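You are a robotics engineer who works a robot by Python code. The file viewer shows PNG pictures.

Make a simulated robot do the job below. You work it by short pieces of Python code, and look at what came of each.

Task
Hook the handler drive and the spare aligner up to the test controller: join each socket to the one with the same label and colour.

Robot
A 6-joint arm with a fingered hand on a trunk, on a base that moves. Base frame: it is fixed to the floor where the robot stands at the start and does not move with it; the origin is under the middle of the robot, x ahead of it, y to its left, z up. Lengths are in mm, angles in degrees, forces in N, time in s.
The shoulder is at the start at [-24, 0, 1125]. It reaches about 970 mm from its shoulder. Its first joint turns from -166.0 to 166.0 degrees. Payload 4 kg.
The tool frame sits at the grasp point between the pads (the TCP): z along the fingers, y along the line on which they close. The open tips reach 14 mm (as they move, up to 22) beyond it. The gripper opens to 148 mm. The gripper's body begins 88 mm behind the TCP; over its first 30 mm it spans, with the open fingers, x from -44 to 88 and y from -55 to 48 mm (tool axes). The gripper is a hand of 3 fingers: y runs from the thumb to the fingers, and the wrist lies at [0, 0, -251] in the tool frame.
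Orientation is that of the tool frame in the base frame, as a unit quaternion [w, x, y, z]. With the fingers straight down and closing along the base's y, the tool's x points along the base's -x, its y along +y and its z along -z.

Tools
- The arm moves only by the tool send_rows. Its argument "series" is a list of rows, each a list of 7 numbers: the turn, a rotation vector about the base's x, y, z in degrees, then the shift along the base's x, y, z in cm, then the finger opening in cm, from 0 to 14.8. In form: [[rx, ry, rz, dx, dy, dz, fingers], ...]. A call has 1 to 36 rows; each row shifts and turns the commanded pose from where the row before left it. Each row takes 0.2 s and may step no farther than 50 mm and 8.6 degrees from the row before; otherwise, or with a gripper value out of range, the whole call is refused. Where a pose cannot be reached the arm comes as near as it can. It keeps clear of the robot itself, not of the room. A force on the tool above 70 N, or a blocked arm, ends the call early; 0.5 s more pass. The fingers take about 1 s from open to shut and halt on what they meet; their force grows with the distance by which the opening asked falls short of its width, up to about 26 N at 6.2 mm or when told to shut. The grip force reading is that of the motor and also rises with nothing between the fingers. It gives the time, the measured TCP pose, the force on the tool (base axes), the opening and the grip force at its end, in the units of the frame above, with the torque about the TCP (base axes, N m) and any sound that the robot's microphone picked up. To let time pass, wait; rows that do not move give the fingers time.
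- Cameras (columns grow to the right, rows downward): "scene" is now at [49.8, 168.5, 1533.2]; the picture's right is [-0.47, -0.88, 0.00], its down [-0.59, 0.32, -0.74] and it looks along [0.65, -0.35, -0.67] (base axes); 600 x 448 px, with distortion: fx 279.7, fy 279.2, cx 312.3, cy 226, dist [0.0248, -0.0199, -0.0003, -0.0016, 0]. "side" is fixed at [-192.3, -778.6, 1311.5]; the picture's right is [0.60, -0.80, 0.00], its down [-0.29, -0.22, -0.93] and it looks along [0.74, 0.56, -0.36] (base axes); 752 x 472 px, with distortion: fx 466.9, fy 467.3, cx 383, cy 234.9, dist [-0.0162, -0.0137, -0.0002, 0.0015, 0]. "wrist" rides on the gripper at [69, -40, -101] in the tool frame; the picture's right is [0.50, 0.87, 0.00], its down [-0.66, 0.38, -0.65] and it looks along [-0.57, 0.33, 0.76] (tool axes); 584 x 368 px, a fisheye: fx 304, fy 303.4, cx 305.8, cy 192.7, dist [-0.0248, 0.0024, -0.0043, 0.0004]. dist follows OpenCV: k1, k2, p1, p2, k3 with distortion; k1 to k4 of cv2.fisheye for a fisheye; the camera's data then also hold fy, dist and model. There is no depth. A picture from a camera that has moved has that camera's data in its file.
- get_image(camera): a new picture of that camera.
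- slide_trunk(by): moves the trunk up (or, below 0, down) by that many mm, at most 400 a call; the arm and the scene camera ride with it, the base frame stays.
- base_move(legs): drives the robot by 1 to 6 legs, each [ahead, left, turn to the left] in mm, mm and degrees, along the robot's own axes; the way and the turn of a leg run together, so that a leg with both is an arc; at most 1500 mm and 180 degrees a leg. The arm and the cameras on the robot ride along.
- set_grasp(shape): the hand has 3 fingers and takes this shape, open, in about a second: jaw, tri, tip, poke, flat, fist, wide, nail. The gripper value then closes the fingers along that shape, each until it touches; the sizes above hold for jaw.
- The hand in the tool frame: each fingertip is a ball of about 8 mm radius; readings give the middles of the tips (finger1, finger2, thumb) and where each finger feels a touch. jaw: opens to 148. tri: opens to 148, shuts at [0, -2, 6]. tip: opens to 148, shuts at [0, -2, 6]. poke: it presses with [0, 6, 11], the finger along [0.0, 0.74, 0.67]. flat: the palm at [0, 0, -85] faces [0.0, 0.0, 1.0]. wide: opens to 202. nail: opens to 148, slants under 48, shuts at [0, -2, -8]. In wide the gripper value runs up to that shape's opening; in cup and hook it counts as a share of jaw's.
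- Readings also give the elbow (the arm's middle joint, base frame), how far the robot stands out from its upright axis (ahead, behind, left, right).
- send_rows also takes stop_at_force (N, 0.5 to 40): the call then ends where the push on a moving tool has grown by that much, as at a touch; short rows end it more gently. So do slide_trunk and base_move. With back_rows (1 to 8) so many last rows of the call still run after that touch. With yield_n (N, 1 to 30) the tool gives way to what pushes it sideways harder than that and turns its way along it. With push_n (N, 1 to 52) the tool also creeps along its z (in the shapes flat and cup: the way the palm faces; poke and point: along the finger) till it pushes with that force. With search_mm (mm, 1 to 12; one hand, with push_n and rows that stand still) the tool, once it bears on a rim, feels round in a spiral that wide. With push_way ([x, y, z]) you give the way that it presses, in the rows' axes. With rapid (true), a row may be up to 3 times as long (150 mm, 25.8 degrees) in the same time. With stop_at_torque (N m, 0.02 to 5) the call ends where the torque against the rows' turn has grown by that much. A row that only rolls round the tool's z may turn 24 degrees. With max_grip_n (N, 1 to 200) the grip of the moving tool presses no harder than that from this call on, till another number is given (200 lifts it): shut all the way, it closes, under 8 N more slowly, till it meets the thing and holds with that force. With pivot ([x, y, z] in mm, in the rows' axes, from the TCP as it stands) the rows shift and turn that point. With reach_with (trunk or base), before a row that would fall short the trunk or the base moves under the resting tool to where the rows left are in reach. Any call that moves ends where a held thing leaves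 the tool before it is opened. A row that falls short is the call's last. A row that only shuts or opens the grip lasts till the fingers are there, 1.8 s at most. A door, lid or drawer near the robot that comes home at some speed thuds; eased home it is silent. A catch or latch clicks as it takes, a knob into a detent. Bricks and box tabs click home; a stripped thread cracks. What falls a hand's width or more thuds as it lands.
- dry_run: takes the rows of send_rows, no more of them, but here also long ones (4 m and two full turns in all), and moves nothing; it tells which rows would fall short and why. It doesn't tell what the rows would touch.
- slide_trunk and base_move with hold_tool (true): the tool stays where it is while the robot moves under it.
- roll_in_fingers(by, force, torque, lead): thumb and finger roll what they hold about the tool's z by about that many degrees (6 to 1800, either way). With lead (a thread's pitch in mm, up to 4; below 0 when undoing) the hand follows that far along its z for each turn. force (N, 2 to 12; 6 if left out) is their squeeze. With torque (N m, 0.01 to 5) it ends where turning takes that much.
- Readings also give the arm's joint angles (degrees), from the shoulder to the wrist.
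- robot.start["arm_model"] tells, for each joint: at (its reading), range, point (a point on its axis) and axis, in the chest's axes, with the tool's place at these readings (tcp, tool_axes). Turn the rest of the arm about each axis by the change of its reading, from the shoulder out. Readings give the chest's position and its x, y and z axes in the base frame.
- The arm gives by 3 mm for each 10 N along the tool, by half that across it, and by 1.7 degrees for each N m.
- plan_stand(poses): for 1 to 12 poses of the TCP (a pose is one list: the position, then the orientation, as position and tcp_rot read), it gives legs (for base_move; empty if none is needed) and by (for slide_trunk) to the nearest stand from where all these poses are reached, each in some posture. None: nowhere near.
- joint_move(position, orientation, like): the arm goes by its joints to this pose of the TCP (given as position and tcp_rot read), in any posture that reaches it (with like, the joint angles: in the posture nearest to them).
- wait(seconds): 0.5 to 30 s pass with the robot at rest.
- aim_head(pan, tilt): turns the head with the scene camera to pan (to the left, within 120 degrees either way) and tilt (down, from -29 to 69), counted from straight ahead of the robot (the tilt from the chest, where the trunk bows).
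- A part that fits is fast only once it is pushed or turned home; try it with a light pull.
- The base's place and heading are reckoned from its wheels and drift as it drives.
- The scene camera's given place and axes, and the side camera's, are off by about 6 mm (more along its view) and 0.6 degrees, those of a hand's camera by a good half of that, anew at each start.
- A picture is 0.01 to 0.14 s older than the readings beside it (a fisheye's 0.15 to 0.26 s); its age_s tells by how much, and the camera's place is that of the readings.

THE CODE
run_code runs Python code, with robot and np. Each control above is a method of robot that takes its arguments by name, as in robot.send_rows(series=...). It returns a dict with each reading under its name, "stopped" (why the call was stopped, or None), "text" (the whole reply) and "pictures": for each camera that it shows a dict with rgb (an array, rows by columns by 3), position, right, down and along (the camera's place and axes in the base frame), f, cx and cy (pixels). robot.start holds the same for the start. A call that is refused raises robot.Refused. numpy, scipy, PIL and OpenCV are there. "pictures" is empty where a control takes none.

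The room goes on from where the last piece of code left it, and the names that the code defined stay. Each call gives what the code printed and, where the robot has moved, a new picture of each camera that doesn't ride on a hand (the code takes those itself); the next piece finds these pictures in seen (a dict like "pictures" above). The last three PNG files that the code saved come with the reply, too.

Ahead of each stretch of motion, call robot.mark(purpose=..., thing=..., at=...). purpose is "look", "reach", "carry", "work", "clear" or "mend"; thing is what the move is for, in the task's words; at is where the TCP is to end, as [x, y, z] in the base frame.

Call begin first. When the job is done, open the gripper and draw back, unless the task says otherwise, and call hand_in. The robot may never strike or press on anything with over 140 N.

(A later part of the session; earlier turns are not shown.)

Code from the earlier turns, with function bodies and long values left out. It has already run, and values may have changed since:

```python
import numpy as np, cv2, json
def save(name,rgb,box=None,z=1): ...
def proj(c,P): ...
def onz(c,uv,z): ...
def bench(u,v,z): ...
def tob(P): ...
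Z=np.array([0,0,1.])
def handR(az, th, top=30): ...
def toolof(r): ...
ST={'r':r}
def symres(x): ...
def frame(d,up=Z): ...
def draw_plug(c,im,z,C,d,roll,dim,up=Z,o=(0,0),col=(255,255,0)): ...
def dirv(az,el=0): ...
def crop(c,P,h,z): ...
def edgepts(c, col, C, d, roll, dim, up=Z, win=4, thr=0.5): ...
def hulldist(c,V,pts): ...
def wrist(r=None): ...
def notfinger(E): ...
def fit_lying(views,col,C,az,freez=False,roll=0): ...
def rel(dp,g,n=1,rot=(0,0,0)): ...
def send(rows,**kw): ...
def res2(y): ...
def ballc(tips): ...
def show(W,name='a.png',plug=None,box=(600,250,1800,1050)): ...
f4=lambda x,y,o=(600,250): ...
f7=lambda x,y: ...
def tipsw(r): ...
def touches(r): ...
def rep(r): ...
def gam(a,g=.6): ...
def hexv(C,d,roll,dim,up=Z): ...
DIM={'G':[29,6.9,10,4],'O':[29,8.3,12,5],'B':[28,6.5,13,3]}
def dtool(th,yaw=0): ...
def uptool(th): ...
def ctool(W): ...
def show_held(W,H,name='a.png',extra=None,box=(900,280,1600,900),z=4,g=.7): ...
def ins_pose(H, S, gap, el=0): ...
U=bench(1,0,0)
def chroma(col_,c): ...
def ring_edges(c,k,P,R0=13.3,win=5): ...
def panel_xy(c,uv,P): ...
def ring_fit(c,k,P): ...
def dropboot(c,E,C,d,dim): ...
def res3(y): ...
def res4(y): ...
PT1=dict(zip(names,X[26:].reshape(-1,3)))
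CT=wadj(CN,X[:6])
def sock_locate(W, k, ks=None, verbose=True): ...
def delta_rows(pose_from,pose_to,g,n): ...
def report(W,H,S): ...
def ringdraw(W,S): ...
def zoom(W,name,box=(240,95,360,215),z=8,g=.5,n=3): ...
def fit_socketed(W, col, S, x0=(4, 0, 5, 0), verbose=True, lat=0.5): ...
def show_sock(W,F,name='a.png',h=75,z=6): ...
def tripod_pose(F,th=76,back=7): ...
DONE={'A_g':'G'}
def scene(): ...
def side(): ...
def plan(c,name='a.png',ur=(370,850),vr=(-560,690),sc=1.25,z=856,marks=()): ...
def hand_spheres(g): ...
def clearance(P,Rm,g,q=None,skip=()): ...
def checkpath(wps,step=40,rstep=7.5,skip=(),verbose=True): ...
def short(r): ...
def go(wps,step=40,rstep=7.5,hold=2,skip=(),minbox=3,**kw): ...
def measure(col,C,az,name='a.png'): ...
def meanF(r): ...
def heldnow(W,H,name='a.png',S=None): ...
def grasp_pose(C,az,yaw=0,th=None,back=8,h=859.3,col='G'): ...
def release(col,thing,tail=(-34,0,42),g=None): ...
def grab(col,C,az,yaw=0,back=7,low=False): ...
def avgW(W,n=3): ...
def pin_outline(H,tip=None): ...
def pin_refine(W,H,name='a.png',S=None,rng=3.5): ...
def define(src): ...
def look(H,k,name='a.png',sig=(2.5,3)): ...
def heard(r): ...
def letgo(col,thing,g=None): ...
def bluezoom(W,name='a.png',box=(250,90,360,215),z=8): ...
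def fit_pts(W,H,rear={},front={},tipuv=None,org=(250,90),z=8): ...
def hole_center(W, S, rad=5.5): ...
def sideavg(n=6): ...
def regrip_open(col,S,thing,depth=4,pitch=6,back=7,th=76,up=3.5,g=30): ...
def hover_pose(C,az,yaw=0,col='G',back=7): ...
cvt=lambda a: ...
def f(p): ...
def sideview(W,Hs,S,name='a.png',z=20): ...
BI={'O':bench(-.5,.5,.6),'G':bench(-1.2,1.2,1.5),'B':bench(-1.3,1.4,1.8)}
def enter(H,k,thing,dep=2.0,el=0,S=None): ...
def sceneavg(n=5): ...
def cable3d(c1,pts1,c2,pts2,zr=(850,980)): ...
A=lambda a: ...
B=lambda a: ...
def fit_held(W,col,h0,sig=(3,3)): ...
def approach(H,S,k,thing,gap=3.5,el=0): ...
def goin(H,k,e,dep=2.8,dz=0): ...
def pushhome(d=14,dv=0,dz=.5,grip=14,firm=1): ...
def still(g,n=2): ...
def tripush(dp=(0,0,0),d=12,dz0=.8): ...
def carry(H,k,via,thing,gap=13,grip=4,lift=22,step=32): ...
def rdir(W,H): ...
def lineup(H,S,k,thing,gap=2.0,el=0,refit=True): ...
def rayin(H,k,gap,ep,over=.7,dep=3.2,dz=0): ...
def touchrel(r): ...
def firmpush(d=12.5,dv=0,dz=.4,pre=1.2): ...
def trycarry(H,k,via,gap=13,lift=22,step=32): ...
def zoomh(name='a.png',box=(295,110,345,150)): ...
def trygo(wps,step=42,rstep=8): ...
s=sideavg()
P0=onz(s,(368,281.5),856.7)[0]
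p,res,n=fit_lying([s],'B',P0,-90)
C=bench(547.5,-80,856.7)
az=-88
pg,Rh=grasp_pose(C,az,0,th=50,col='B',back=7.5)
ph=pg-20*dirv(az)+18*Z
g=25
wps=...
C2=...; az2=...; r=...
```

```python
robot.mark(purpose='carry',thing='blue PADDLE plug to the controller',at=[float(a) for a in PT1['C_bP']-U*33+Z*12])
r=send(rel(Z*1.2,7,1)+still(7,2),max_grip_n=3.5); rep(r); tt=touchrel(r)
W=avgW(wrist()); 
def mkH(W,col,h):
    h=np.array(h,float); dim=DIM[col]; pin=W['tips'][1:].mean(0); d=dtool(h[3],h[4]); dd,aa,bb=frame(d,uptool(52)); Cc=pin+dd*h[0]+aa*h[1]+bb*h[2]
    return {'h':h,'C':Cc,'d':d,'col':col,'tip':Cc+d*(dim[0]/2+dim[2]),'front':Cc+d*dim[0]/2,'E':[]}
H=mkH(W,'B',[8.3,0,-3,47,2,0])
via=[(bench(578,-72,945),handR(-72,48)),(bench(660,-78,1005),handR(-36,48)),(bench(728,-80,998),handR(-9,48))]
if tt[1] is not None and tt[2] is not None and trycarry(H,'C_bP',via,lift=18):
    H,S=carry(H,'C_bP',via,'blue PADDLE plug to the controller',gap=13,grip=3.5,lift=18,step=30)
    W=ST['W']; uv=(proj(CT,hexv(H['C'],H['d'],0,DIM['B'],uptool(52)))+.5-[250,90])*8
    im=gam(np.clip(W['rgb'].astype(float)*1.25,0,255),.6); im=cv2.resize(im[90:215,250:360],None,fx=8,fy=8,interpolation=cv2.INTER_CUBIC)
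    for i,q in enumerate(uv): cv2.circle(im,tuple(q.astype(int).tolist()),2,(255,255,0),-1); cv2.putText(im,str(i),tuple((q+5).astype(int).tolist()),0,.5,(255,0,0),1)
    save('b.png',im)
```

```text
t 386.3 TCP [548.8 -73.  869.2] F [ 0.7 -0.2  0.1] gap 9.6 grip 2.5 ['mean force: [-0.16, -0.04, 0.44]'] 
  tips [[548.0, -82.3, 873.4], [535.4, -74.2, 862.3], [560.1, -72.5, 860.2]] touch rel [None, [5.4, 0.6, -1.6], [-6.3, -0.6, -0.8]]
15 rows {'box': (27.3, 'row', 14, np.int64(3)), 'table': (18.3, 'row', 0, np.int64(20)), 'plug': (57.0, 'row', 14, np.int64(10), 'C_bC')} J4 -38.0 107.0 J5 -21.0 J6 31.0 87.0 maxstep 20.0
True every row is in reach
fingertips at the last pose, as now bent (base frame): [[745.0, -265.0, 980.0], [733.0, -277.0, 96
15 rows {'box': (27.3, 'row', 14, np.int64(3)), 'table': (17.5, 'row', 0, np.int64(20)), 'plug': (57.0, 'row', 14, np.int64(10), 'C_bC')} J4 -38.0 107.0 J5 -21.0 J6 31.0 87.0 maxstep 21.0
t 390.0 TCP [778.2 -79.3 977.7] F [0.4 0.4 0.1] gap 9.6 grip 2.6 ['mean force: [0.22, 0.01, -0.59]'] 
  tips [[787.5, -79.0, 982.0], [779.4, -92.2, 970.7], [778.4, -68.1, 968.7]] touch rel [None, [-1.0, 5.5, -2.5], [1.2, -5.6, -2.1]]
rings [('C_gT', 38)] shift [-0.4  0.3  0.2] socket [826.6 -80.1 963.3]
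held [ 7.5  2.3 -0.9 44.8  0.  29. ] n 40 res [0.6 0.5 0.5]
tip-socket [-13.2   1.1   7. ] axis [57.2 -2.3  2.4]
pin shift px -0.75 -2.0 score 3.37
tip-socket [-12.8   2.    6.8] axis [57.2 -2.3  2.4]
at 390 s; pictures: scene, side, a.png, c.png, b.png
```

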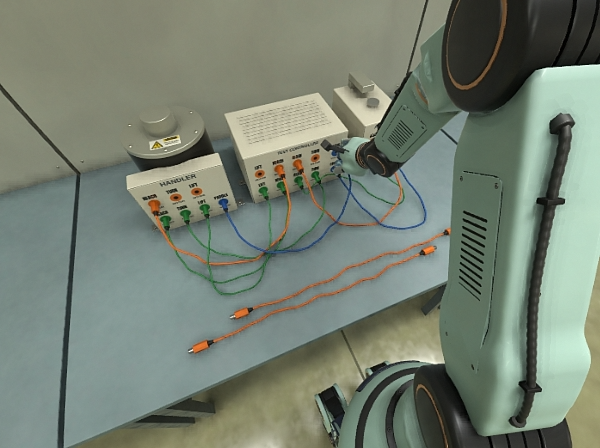

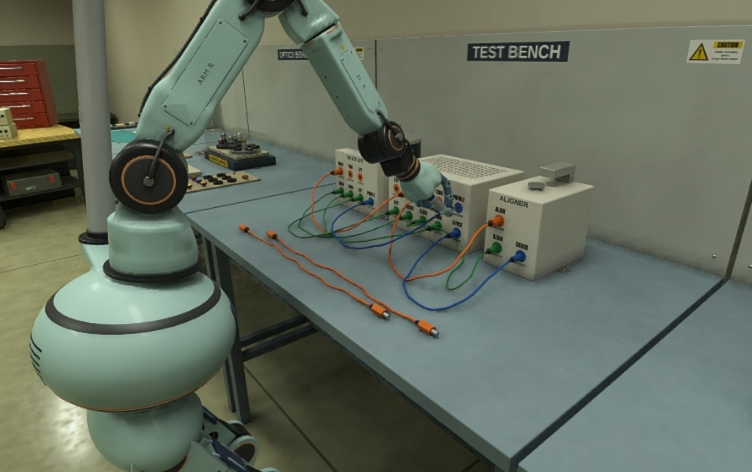

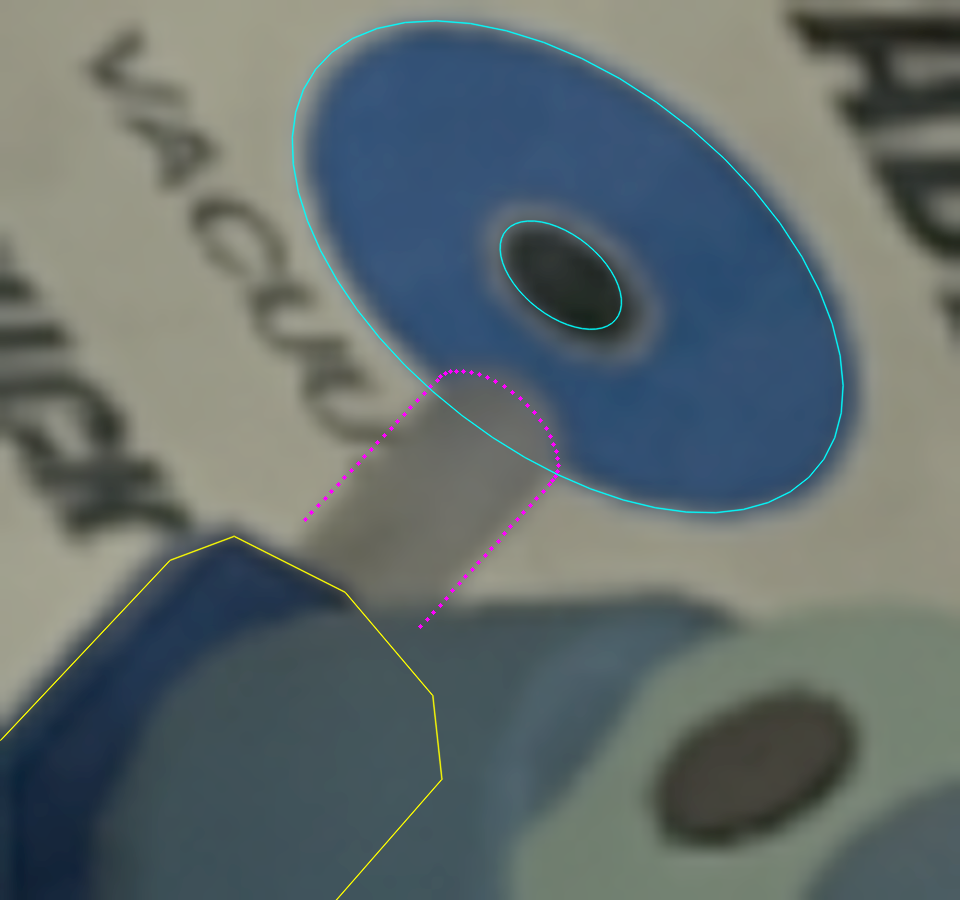

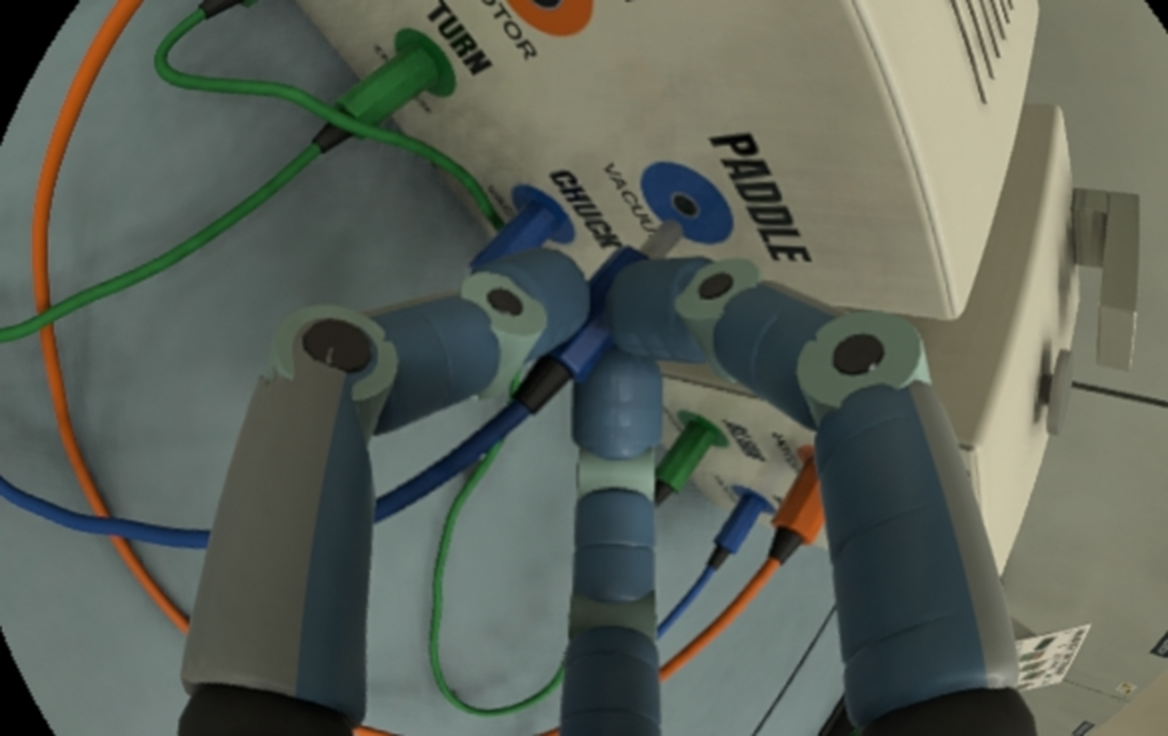

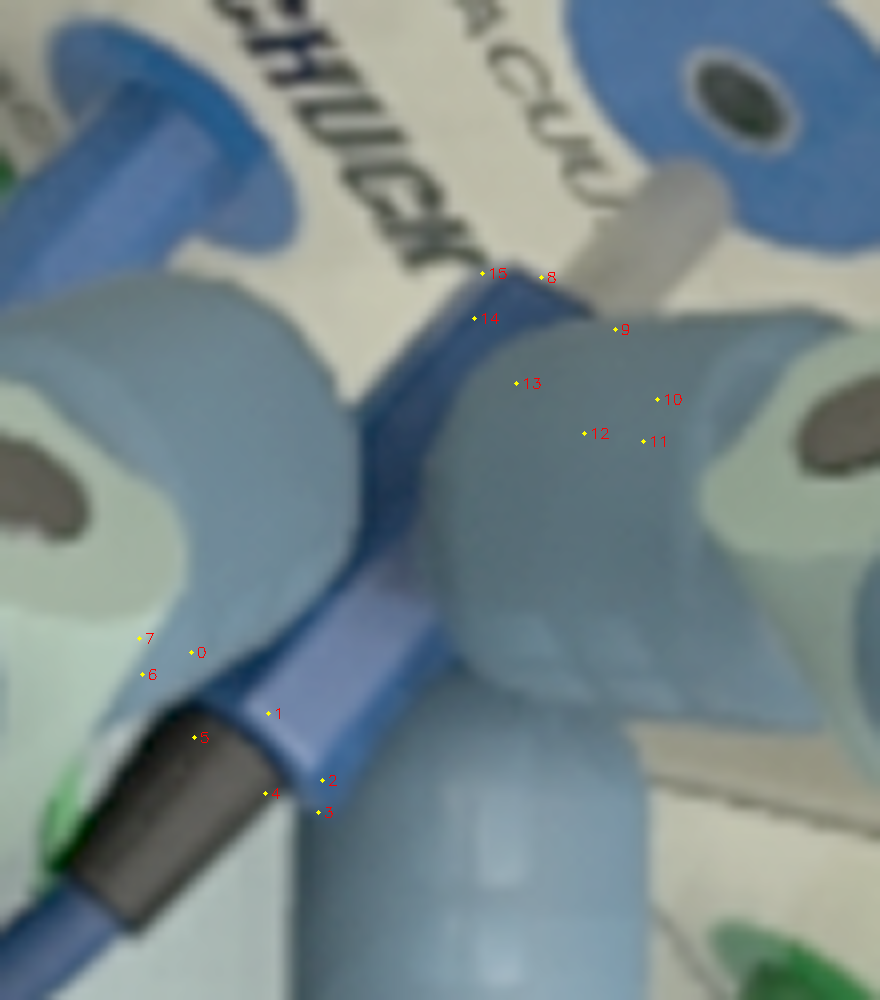

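```python
define('''
def fit_pts2(W,col,h0,rear={},front={},tipuv=None,org=(250,90),z=8,h2=-3.3):
    dim=DIM[col]; pin=W['tips'][1:].mean(0); up=uptool(52); cv_=lambda p:np.array(p)/z+org-.5; best=None
    def f(h):
        Hh=mkH(W,col,h); uv=proj(CT,hexv(Hh['C'],Hh['d'],h[5],dim,up)); o=[(uv[i]-cv_(p))/.6 for i,p in rear.items()]+[(uv[8+i]-cv_(p))/.6 for i,p in front.items()]
        if tipuv is not None: o.append((proj(CT,Hh['tip'])[0]-tipuv)/.5)
        return np.r_[np.concatenate(o),h[1]/.6,(h[2]-h2)/1.2]
    for ro in(-20,0,20):
        so=least_squares(f,np.r_[h0[:5],ro])
        if best is None or so.cost<best.cost: best=so
    print('held',best.x,'res',best.fun.round(1)); return mkH(W,col,best.x)
''')
tipuv=proj(CT,H['tip'])[0]
Hp=fit_pts2(W,'B',[8,0,-3,45,0],rear={1:(238,700),2:(303,766),3:(333,815)},front={0:(513,263)},tipuv=tipuv)
S=fixS(W,S); Sh,rad=hole_center(W,S+bench(0,-.3,.4)); print(tob(Sh-S),rad); report(W,Hp,Sh)
Hq=pin_refine(W,Hp,'a.png',S=Sh,rng=2); report(W,Hq,Sh)
sideview(W,[Hq,H],Sh,'b.png')
```

```text
held [  8.4   0.7  -3.7  41.4   4.1 -18. ] res [ 0.   0.5  0.9  0.2 -0.2 -1.5 -1.3  1.3  0.8 -0.1  1.2 -0.4]
[ 0.  -0.7  0.2] 3.301571631996085
tip-socket [-12.4   2.4   6.4] axis [57.   1.8  5.8]
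pin shift px -0.25 -0.25 score 3.41
tip-socket [-12.4   2.5   6.3] axis [57.   1.8  5.8]
at 390 s; pictures: a.png, b.png
```

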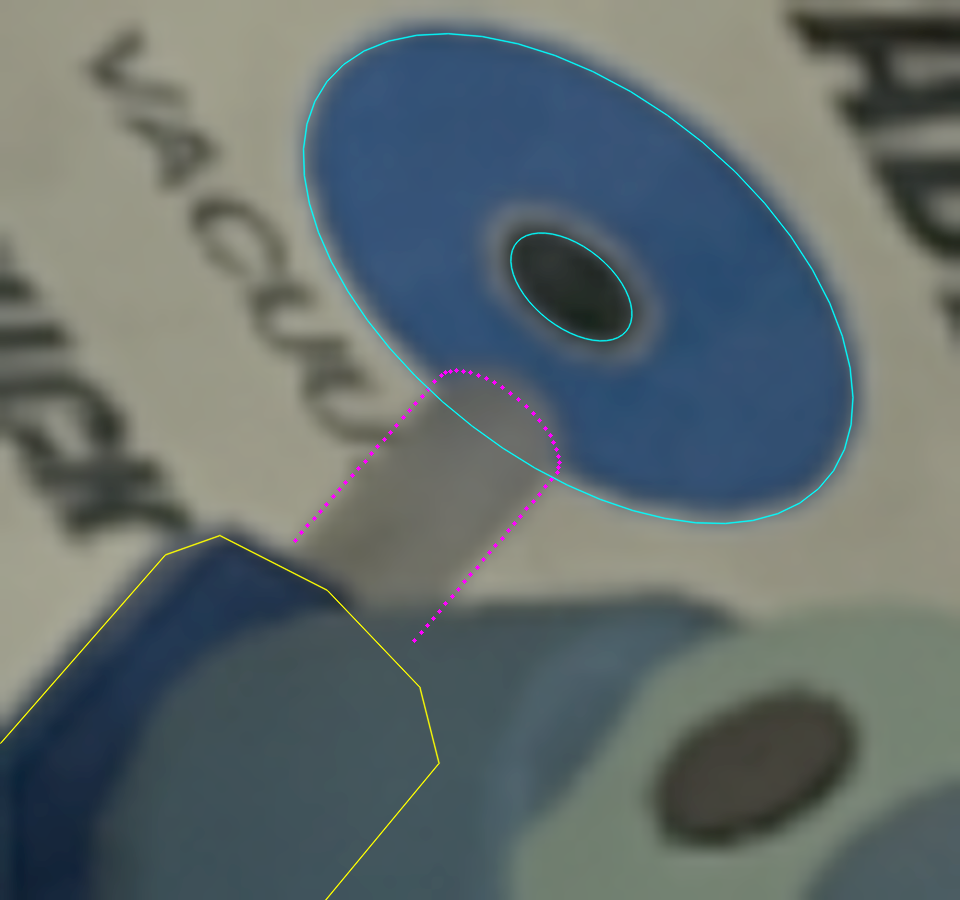

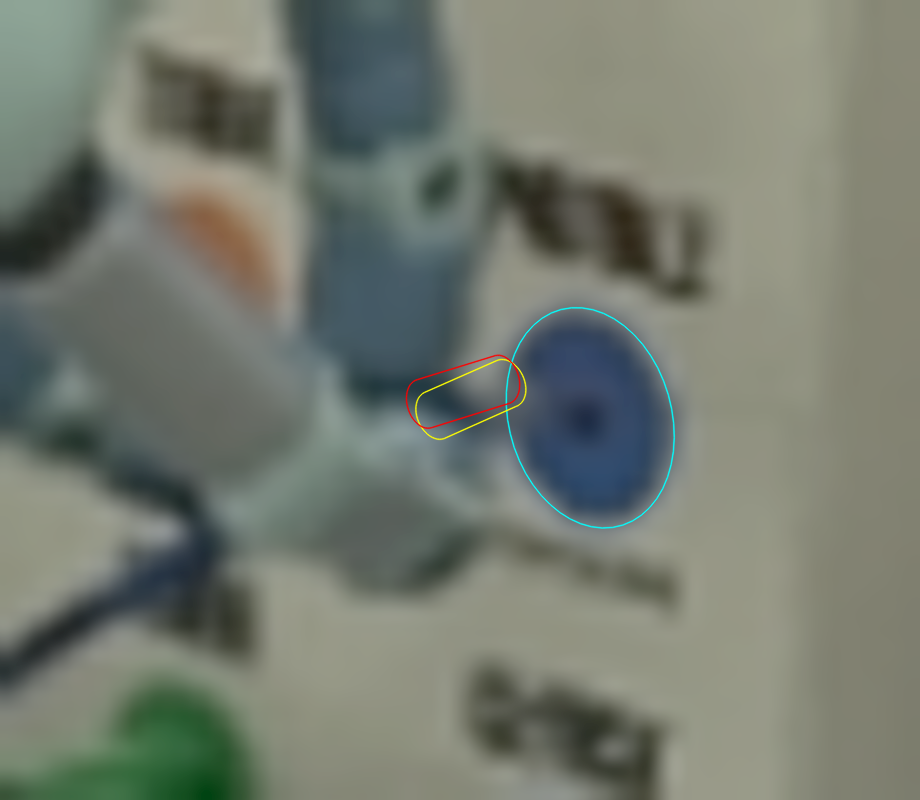

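```python
BI['B']=bench(-.7,.6,.9)
H,S,e=approach2(Hq,Sh,'C_bP','blue PADDLE plug into the controller',gap=6.0,el=4)
W=ST['W']; Sh,rad=hole_center(W,S+bench(0,-.5,.2)); print('hole',tob(Sh-S),rad); bluezoom(W,'c.png'); report(W,Hq,Sh)
```

```text
t 390.9 TCP [783.  -79.8 972.6] F [-0.3 -0.4 -0.7] gap 9.6 grip 3.4 ['mean force: [0.29, -0.14, 0.01]'] 
  tips [[792.5, -79.7, 976.6], [783.7, -92.7, 965.7], [783.3, -68.6, 963.5]] touch rel [None, [-0.3, 5.4, -1.8], [-0.4, -4.6, -3.0]]
rings [('C_gT', 23)] shift [-0.8  0.8 -0.3] socket [826.1 -79.6 962.8]
pin shift px -0.25 0.75 score 2.79
tip-socket [-7.3  0.1  0.9] axis [57.2  0.3  4. ]
tip-socket [-7.6 -0.1  0.8] axis [57.2  0.3  4. ]
err [-6.9 -0.7 -0.1]
hole [-0.  -0.7  0.2] 3.311822898672513
tip-socket [-7.3  0.8  0.7] axis [57.2  0.3  4. ]
at 391 s; pictures: scene, side, a.png, b.png, c.png
```

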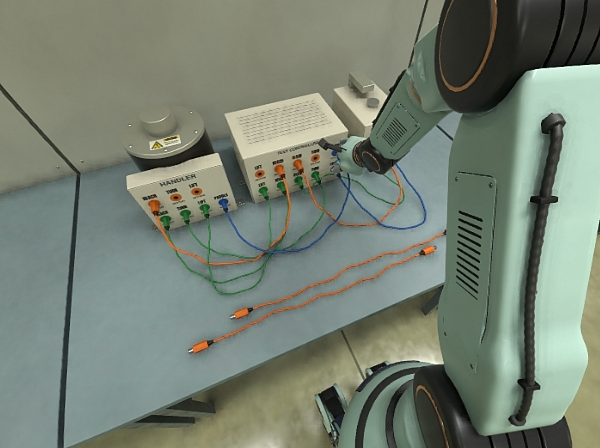

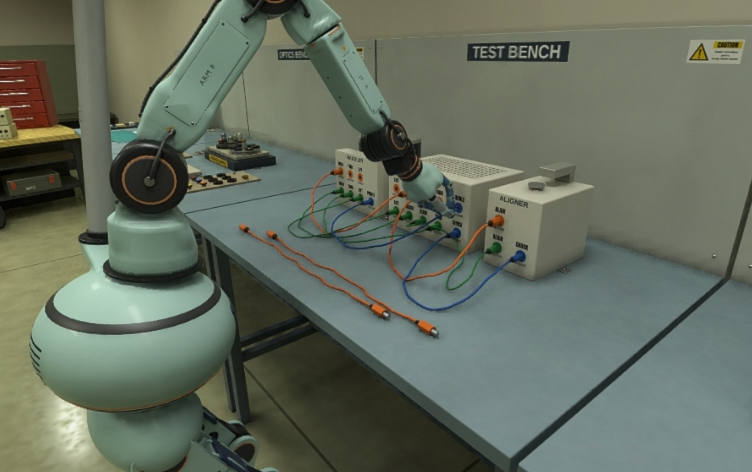

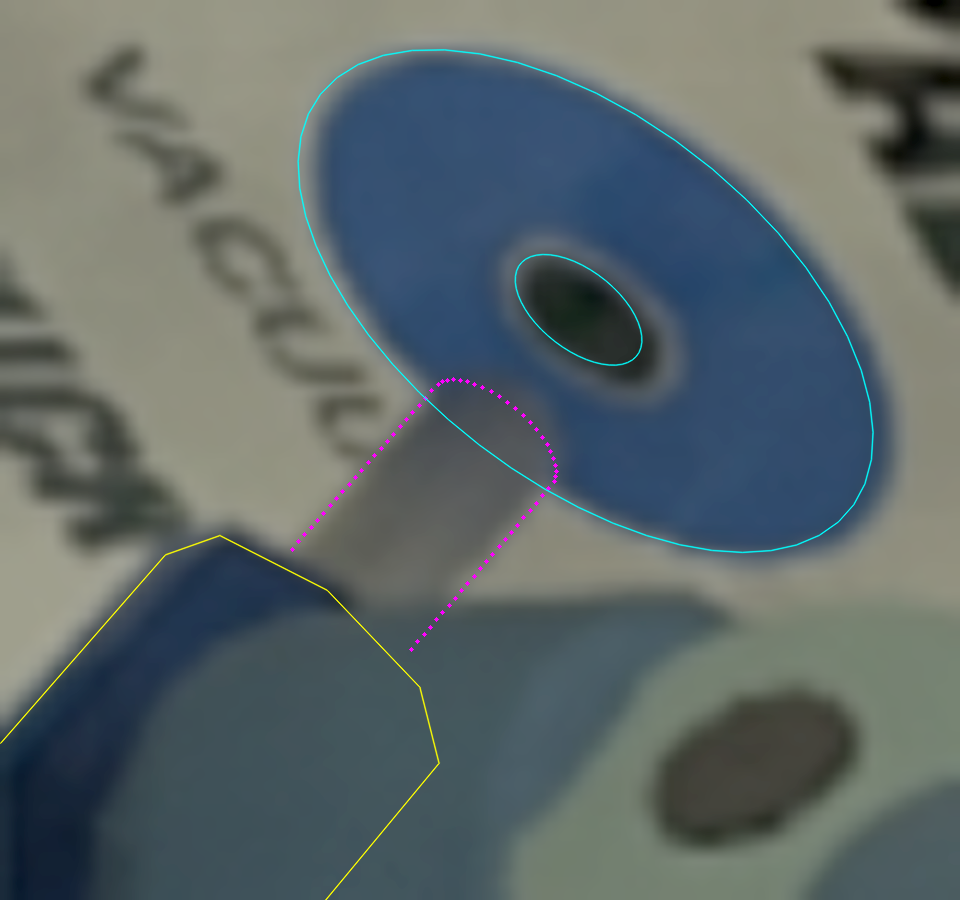

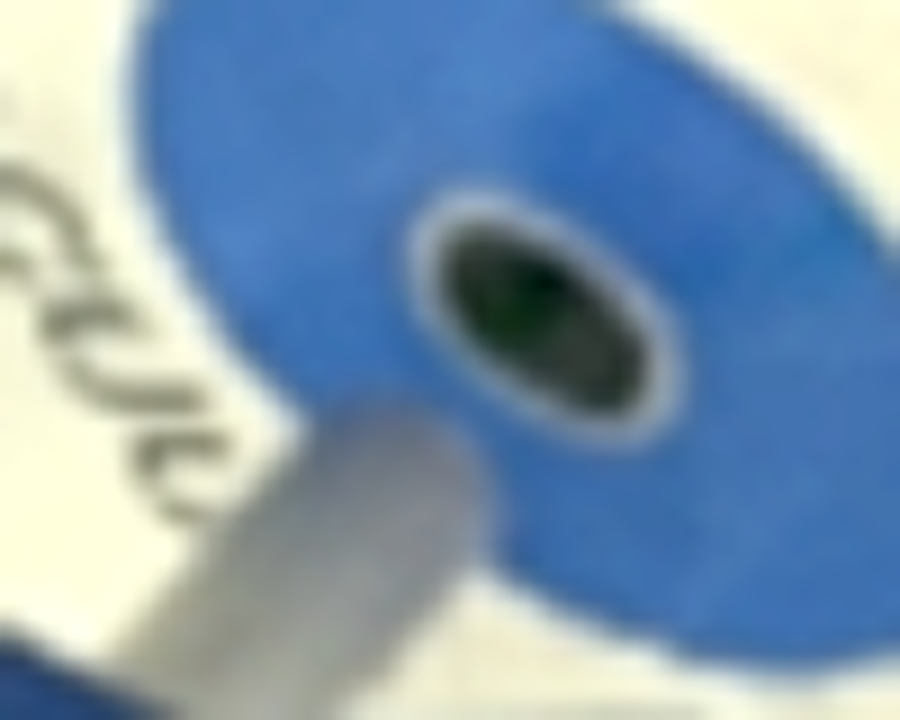

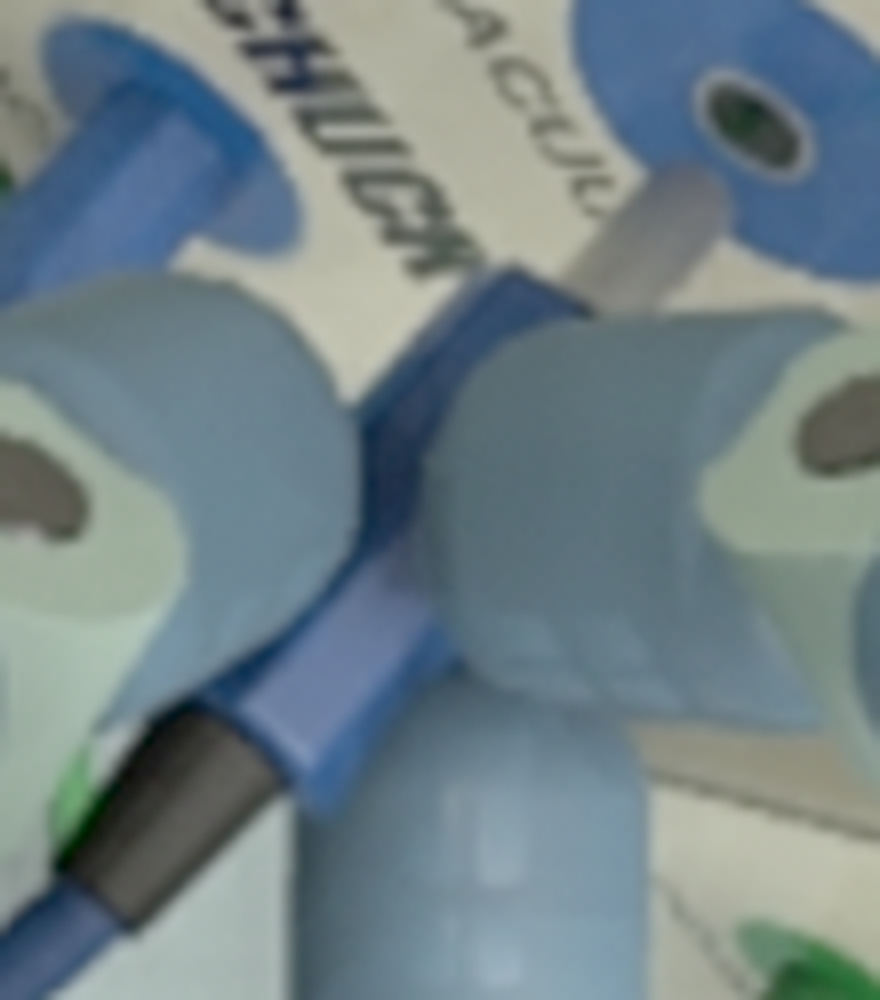

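```python
S=slidein2(Hq,'C_bP',(-6.6,.25,-.1),pre=1.1,over=.9,dep=3.4)
```

```text
t 392.6 TCP [792.3 -79.2 971. ] F [-1.2 -0.9 -0.3] gap 9.0 grip 3.7 ['mean force: [-3.05, 0.48, -0.8]'] 
  tips [[801.8, -79.1, 975.0], [792.2, -90.3, 963.1], [792.8, -69.3, 962.5]] touch rel [None, [1.5, 4.9, -2.3], [1.0, -6.2, -1.8]]
F [-3.1 -0.3 -0.8] ray [ 1.  -0.9 -1.4]
rings [('C_oT', 27)] shift [-0.2  1.3  0. ] socket [826.7 -79.1 963.2]
tip-socket [ 2.3 -0.6 -1.6] axis [57.2  0.4  4. ]
at 393 s; pictures: scene, side, a.png, b.png
```

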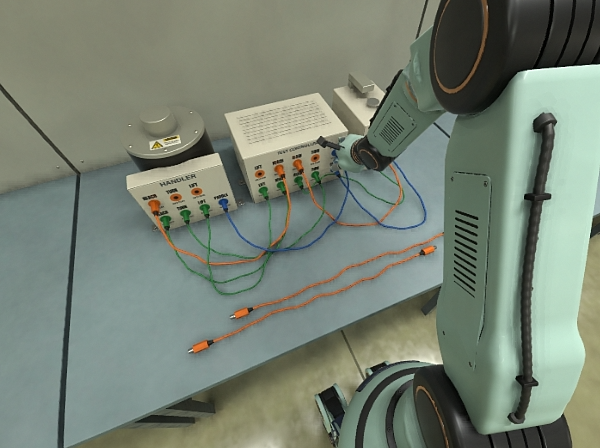

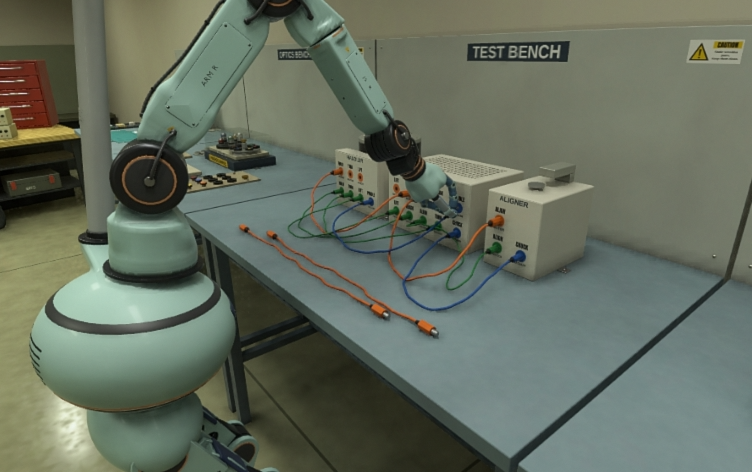

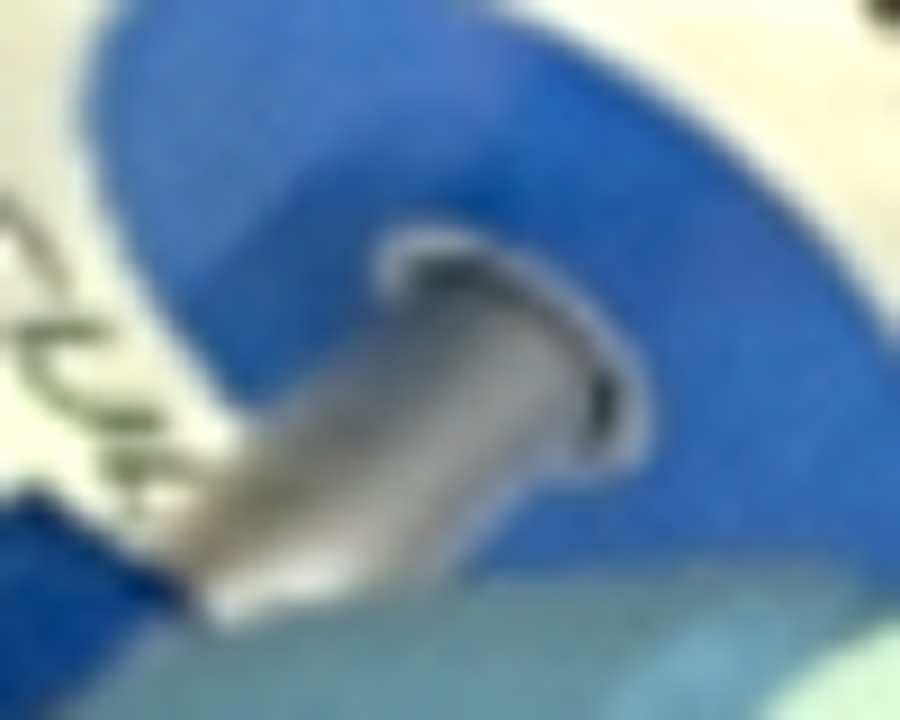

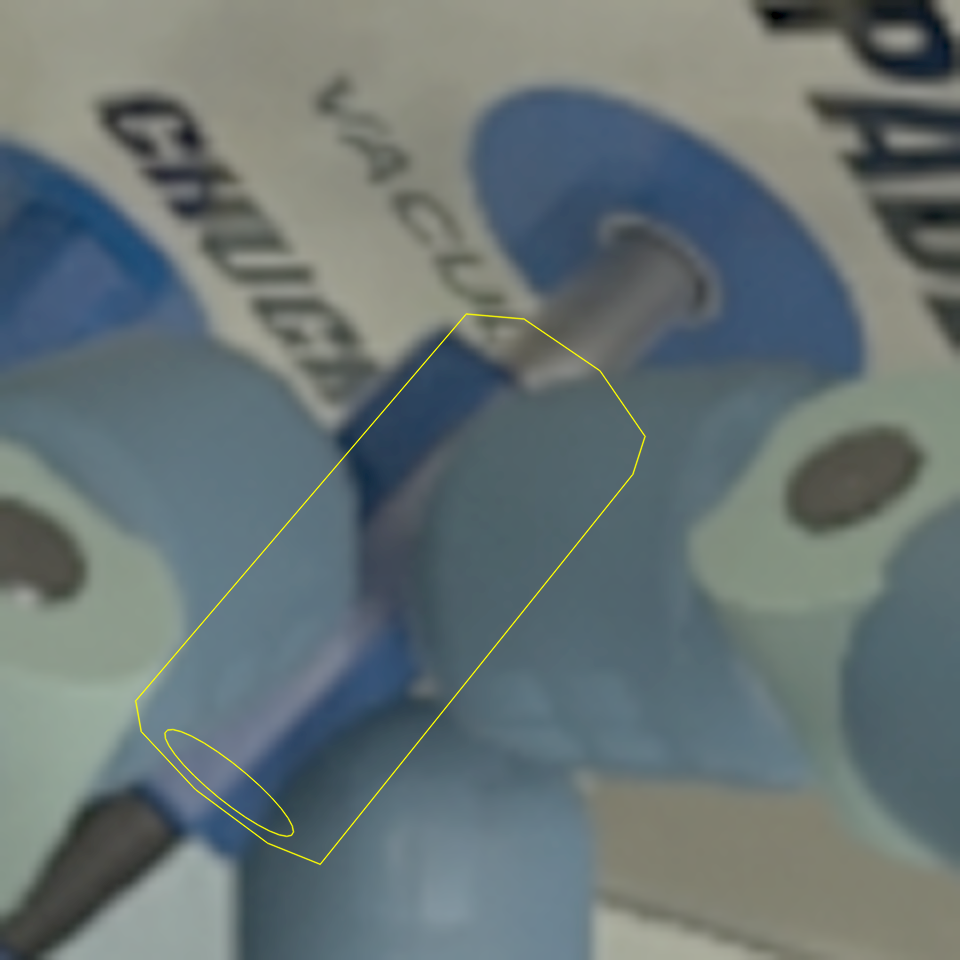

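```python
W=ST['W']; Sh=S+bench(0,-.7,.2); print(proj(W,Sh)); overlay(W,'B',Sh,[(0.5,0,9),(0.5,0,13)],'a.png',z=7,h=68,roll=20); bluezoom(W,'b.png',(245,90,355,215))
p_,R_=W['pose']; print(tob(W['tips']@R_.T+p_), tob(Sh)); sideview(W,[Hq],Sh,'c.png')
```

```text
[[336.1 117.6]]
[[802.  -79.8 974.9]
 [792.3 -91.1 963. ]
 [793.  -70.1 962.3]] [826.8 -79.8 963.3]
at 393 s; pictures: a.png, b.png, c.png
```

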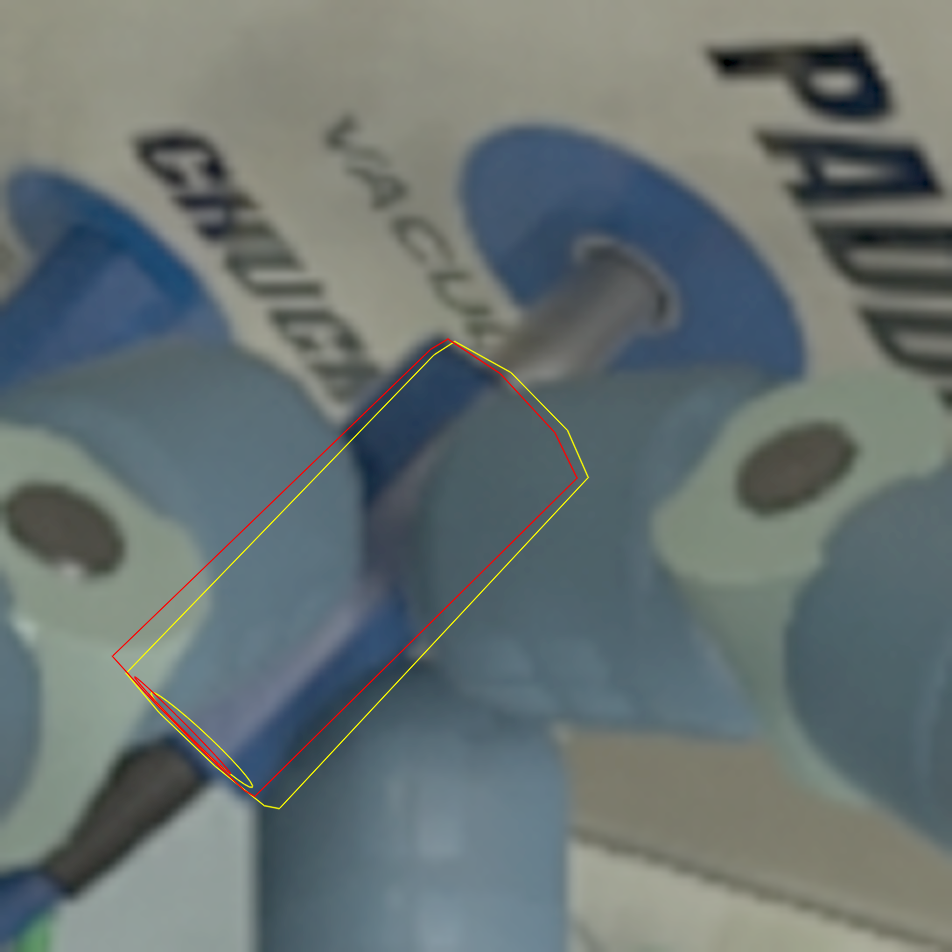

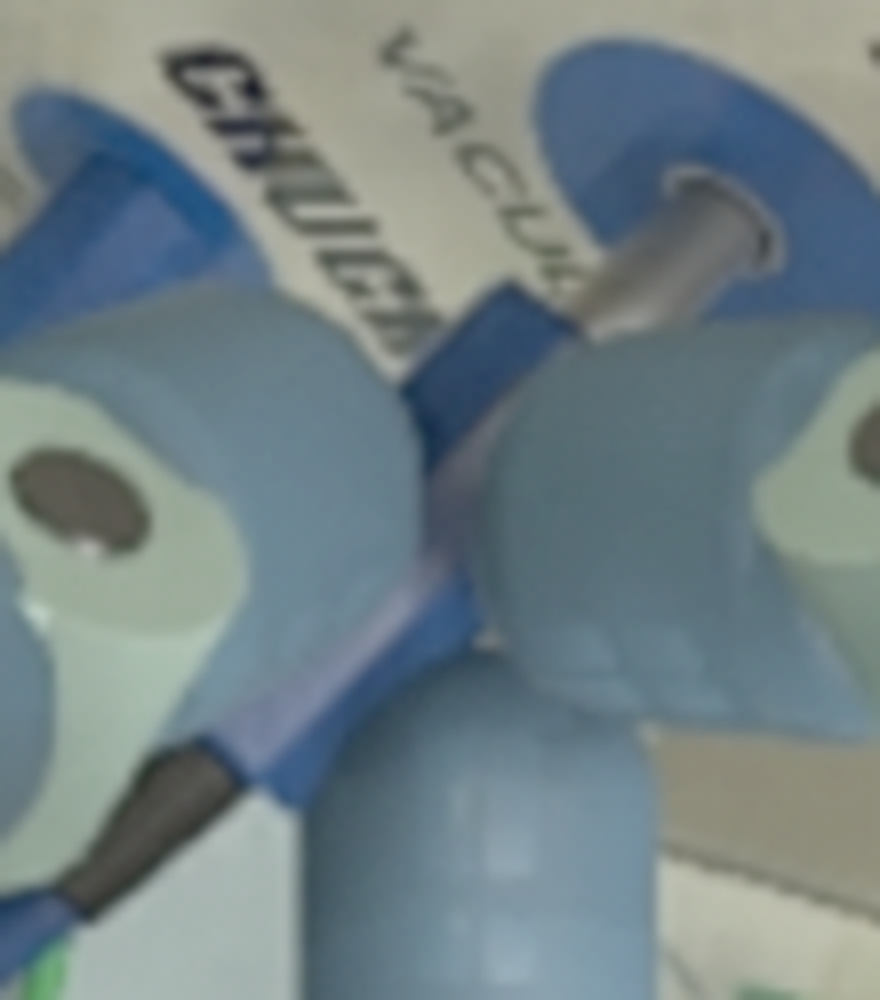

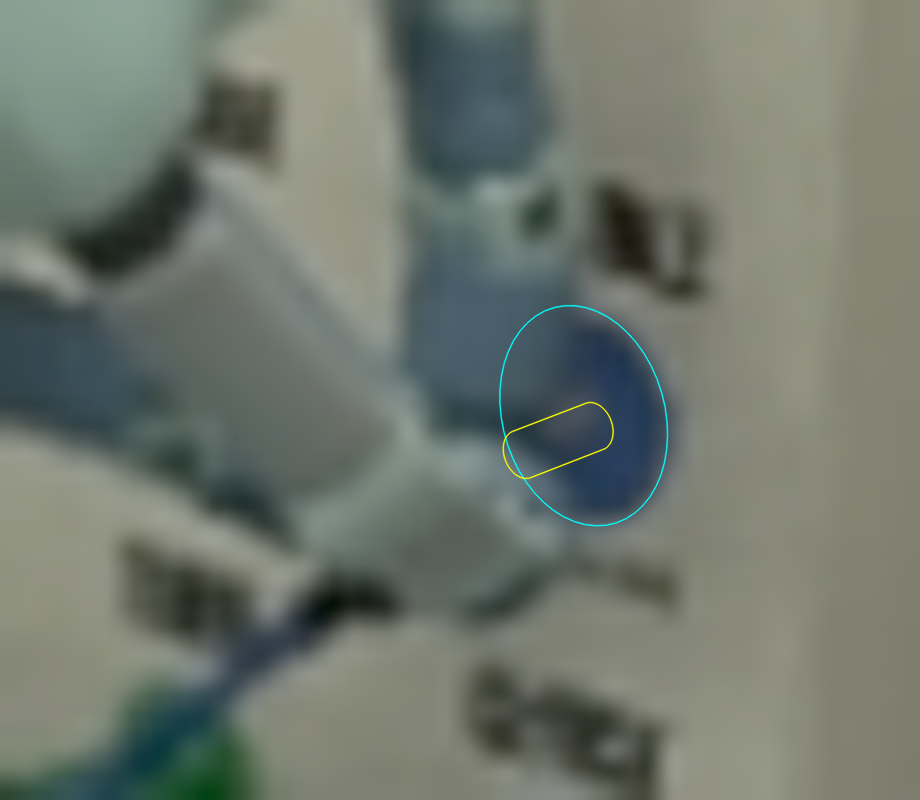

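```python
robot.mark(purpose='mend',thing='blue PADDLE plug into the controller',at=[float(a) for a in toolof(ST['r'])[0]+bench(-1.6,.7,6.6)])
r=send(rel(bench(-1.3,.3,3.3),7,1)+rel(bench(-.3,.4,3.3),7,1)+still(7,1),max_grip_n=3.5); rep(r); print('F',tob(meanF(r)))
W=avgW(wrist()); ST['W']=W; S=fixS(W,sock_locate(W,'C_bP')); Sh=S+bench(0,-.7,.2)
overlay(W,'B',Sh,[(1.5,0,1),(1.5,0,5)],'a.png',z=7,h=68,roll=20); bluezoom(W,'b.png',(245,90,355,215))
p_,R_=W['pose']; print(tob(W['tips']@R_.T+p_), tob(Sh))
```

```text
t 393.6 TCP [791.3 -78.9 976.8] F [-0.3  0.5  0.3] gap 7.6 grip 0.1 [] stopped in row 3: the held thing left the tool; the commanded pose is now the measured one
  tips [[803.1, -80.3, 980.6], [790.6, -88.6, 968.8], [792.0, -69.4, 968.4]] touch rel [None, None, None]
F [-0.3  0.5  0.3]
rings [('C_oT', 31)] shift [-0.6  0.6  0.3] socket [826.3 -79.8 963.5]
[[803.5 -81.3 980.2]
 [791.  -89.6 968.3]
 [792.4 -70.4 967.9]] [826.6 -80.8 963.1]
at 394 s; pictures: scene, side, a.png, b.png
```

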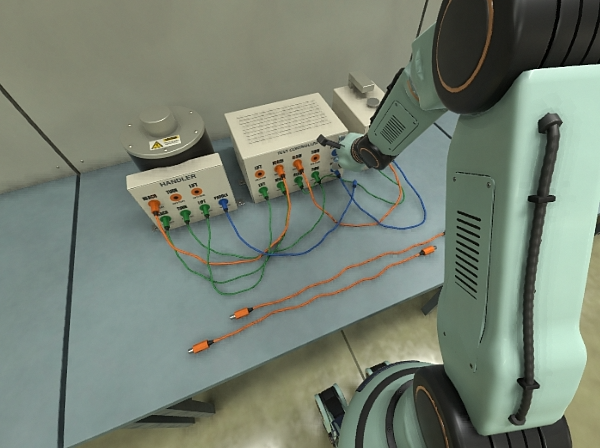

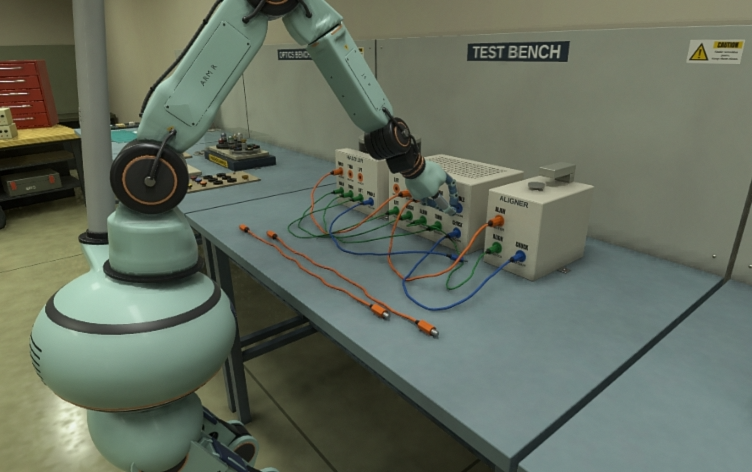

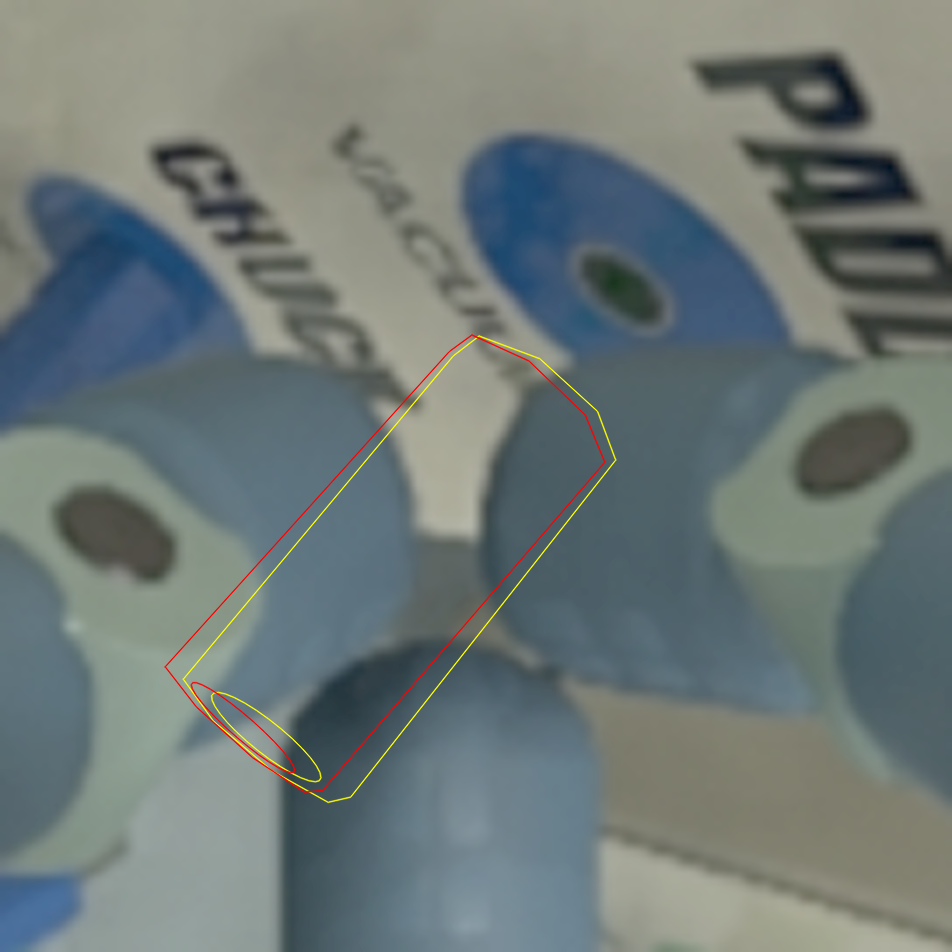

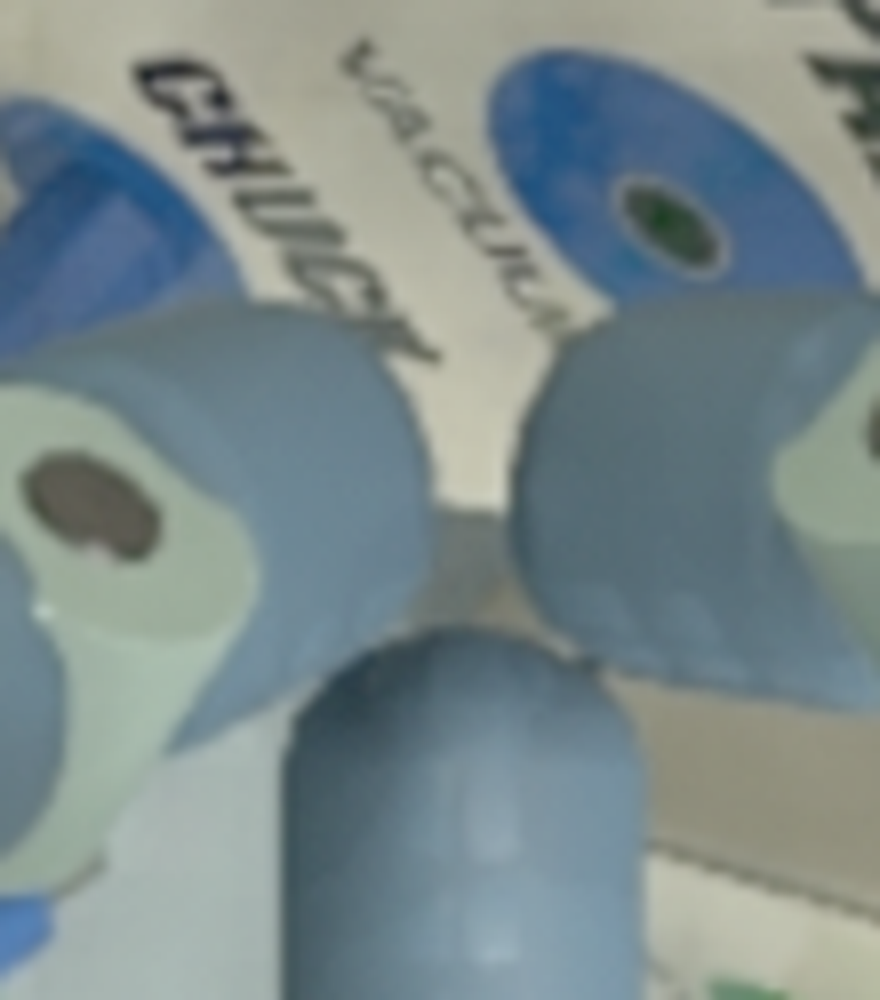

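```python
print(ST['r']['text'][-300:])
c=sceneavg(8); plan(c,'a.png',(560,850),(-260,100),3.5); s=sideavg(); save('b.png',gam(cv2.resize(s['rgb'][195:320,370:530],None,fx=7,fy=7,interpolation=cv2.INTER_CUBIC),.75)); W=avgW(wrist()); save('c.png',W['rgb'],None,2)
```

```text
0, -14.2]
stands out: [608.0, 278.0, 353.0, 260.0]
chest position: [165.5, 16.9, 1128.2]
chest axes: [[0.9606, -0.2442, -0.1323], [0.2464, 0.9692, 0.0], [0.1282, -0.0326, 0.9912]]
head pan, tilt: [-22.1, 55.1]
stopped in row 3: the held thing left the tool; the commanded pose is now the measured one
at 394 s; pictures: a.png, b.png, c.png
```

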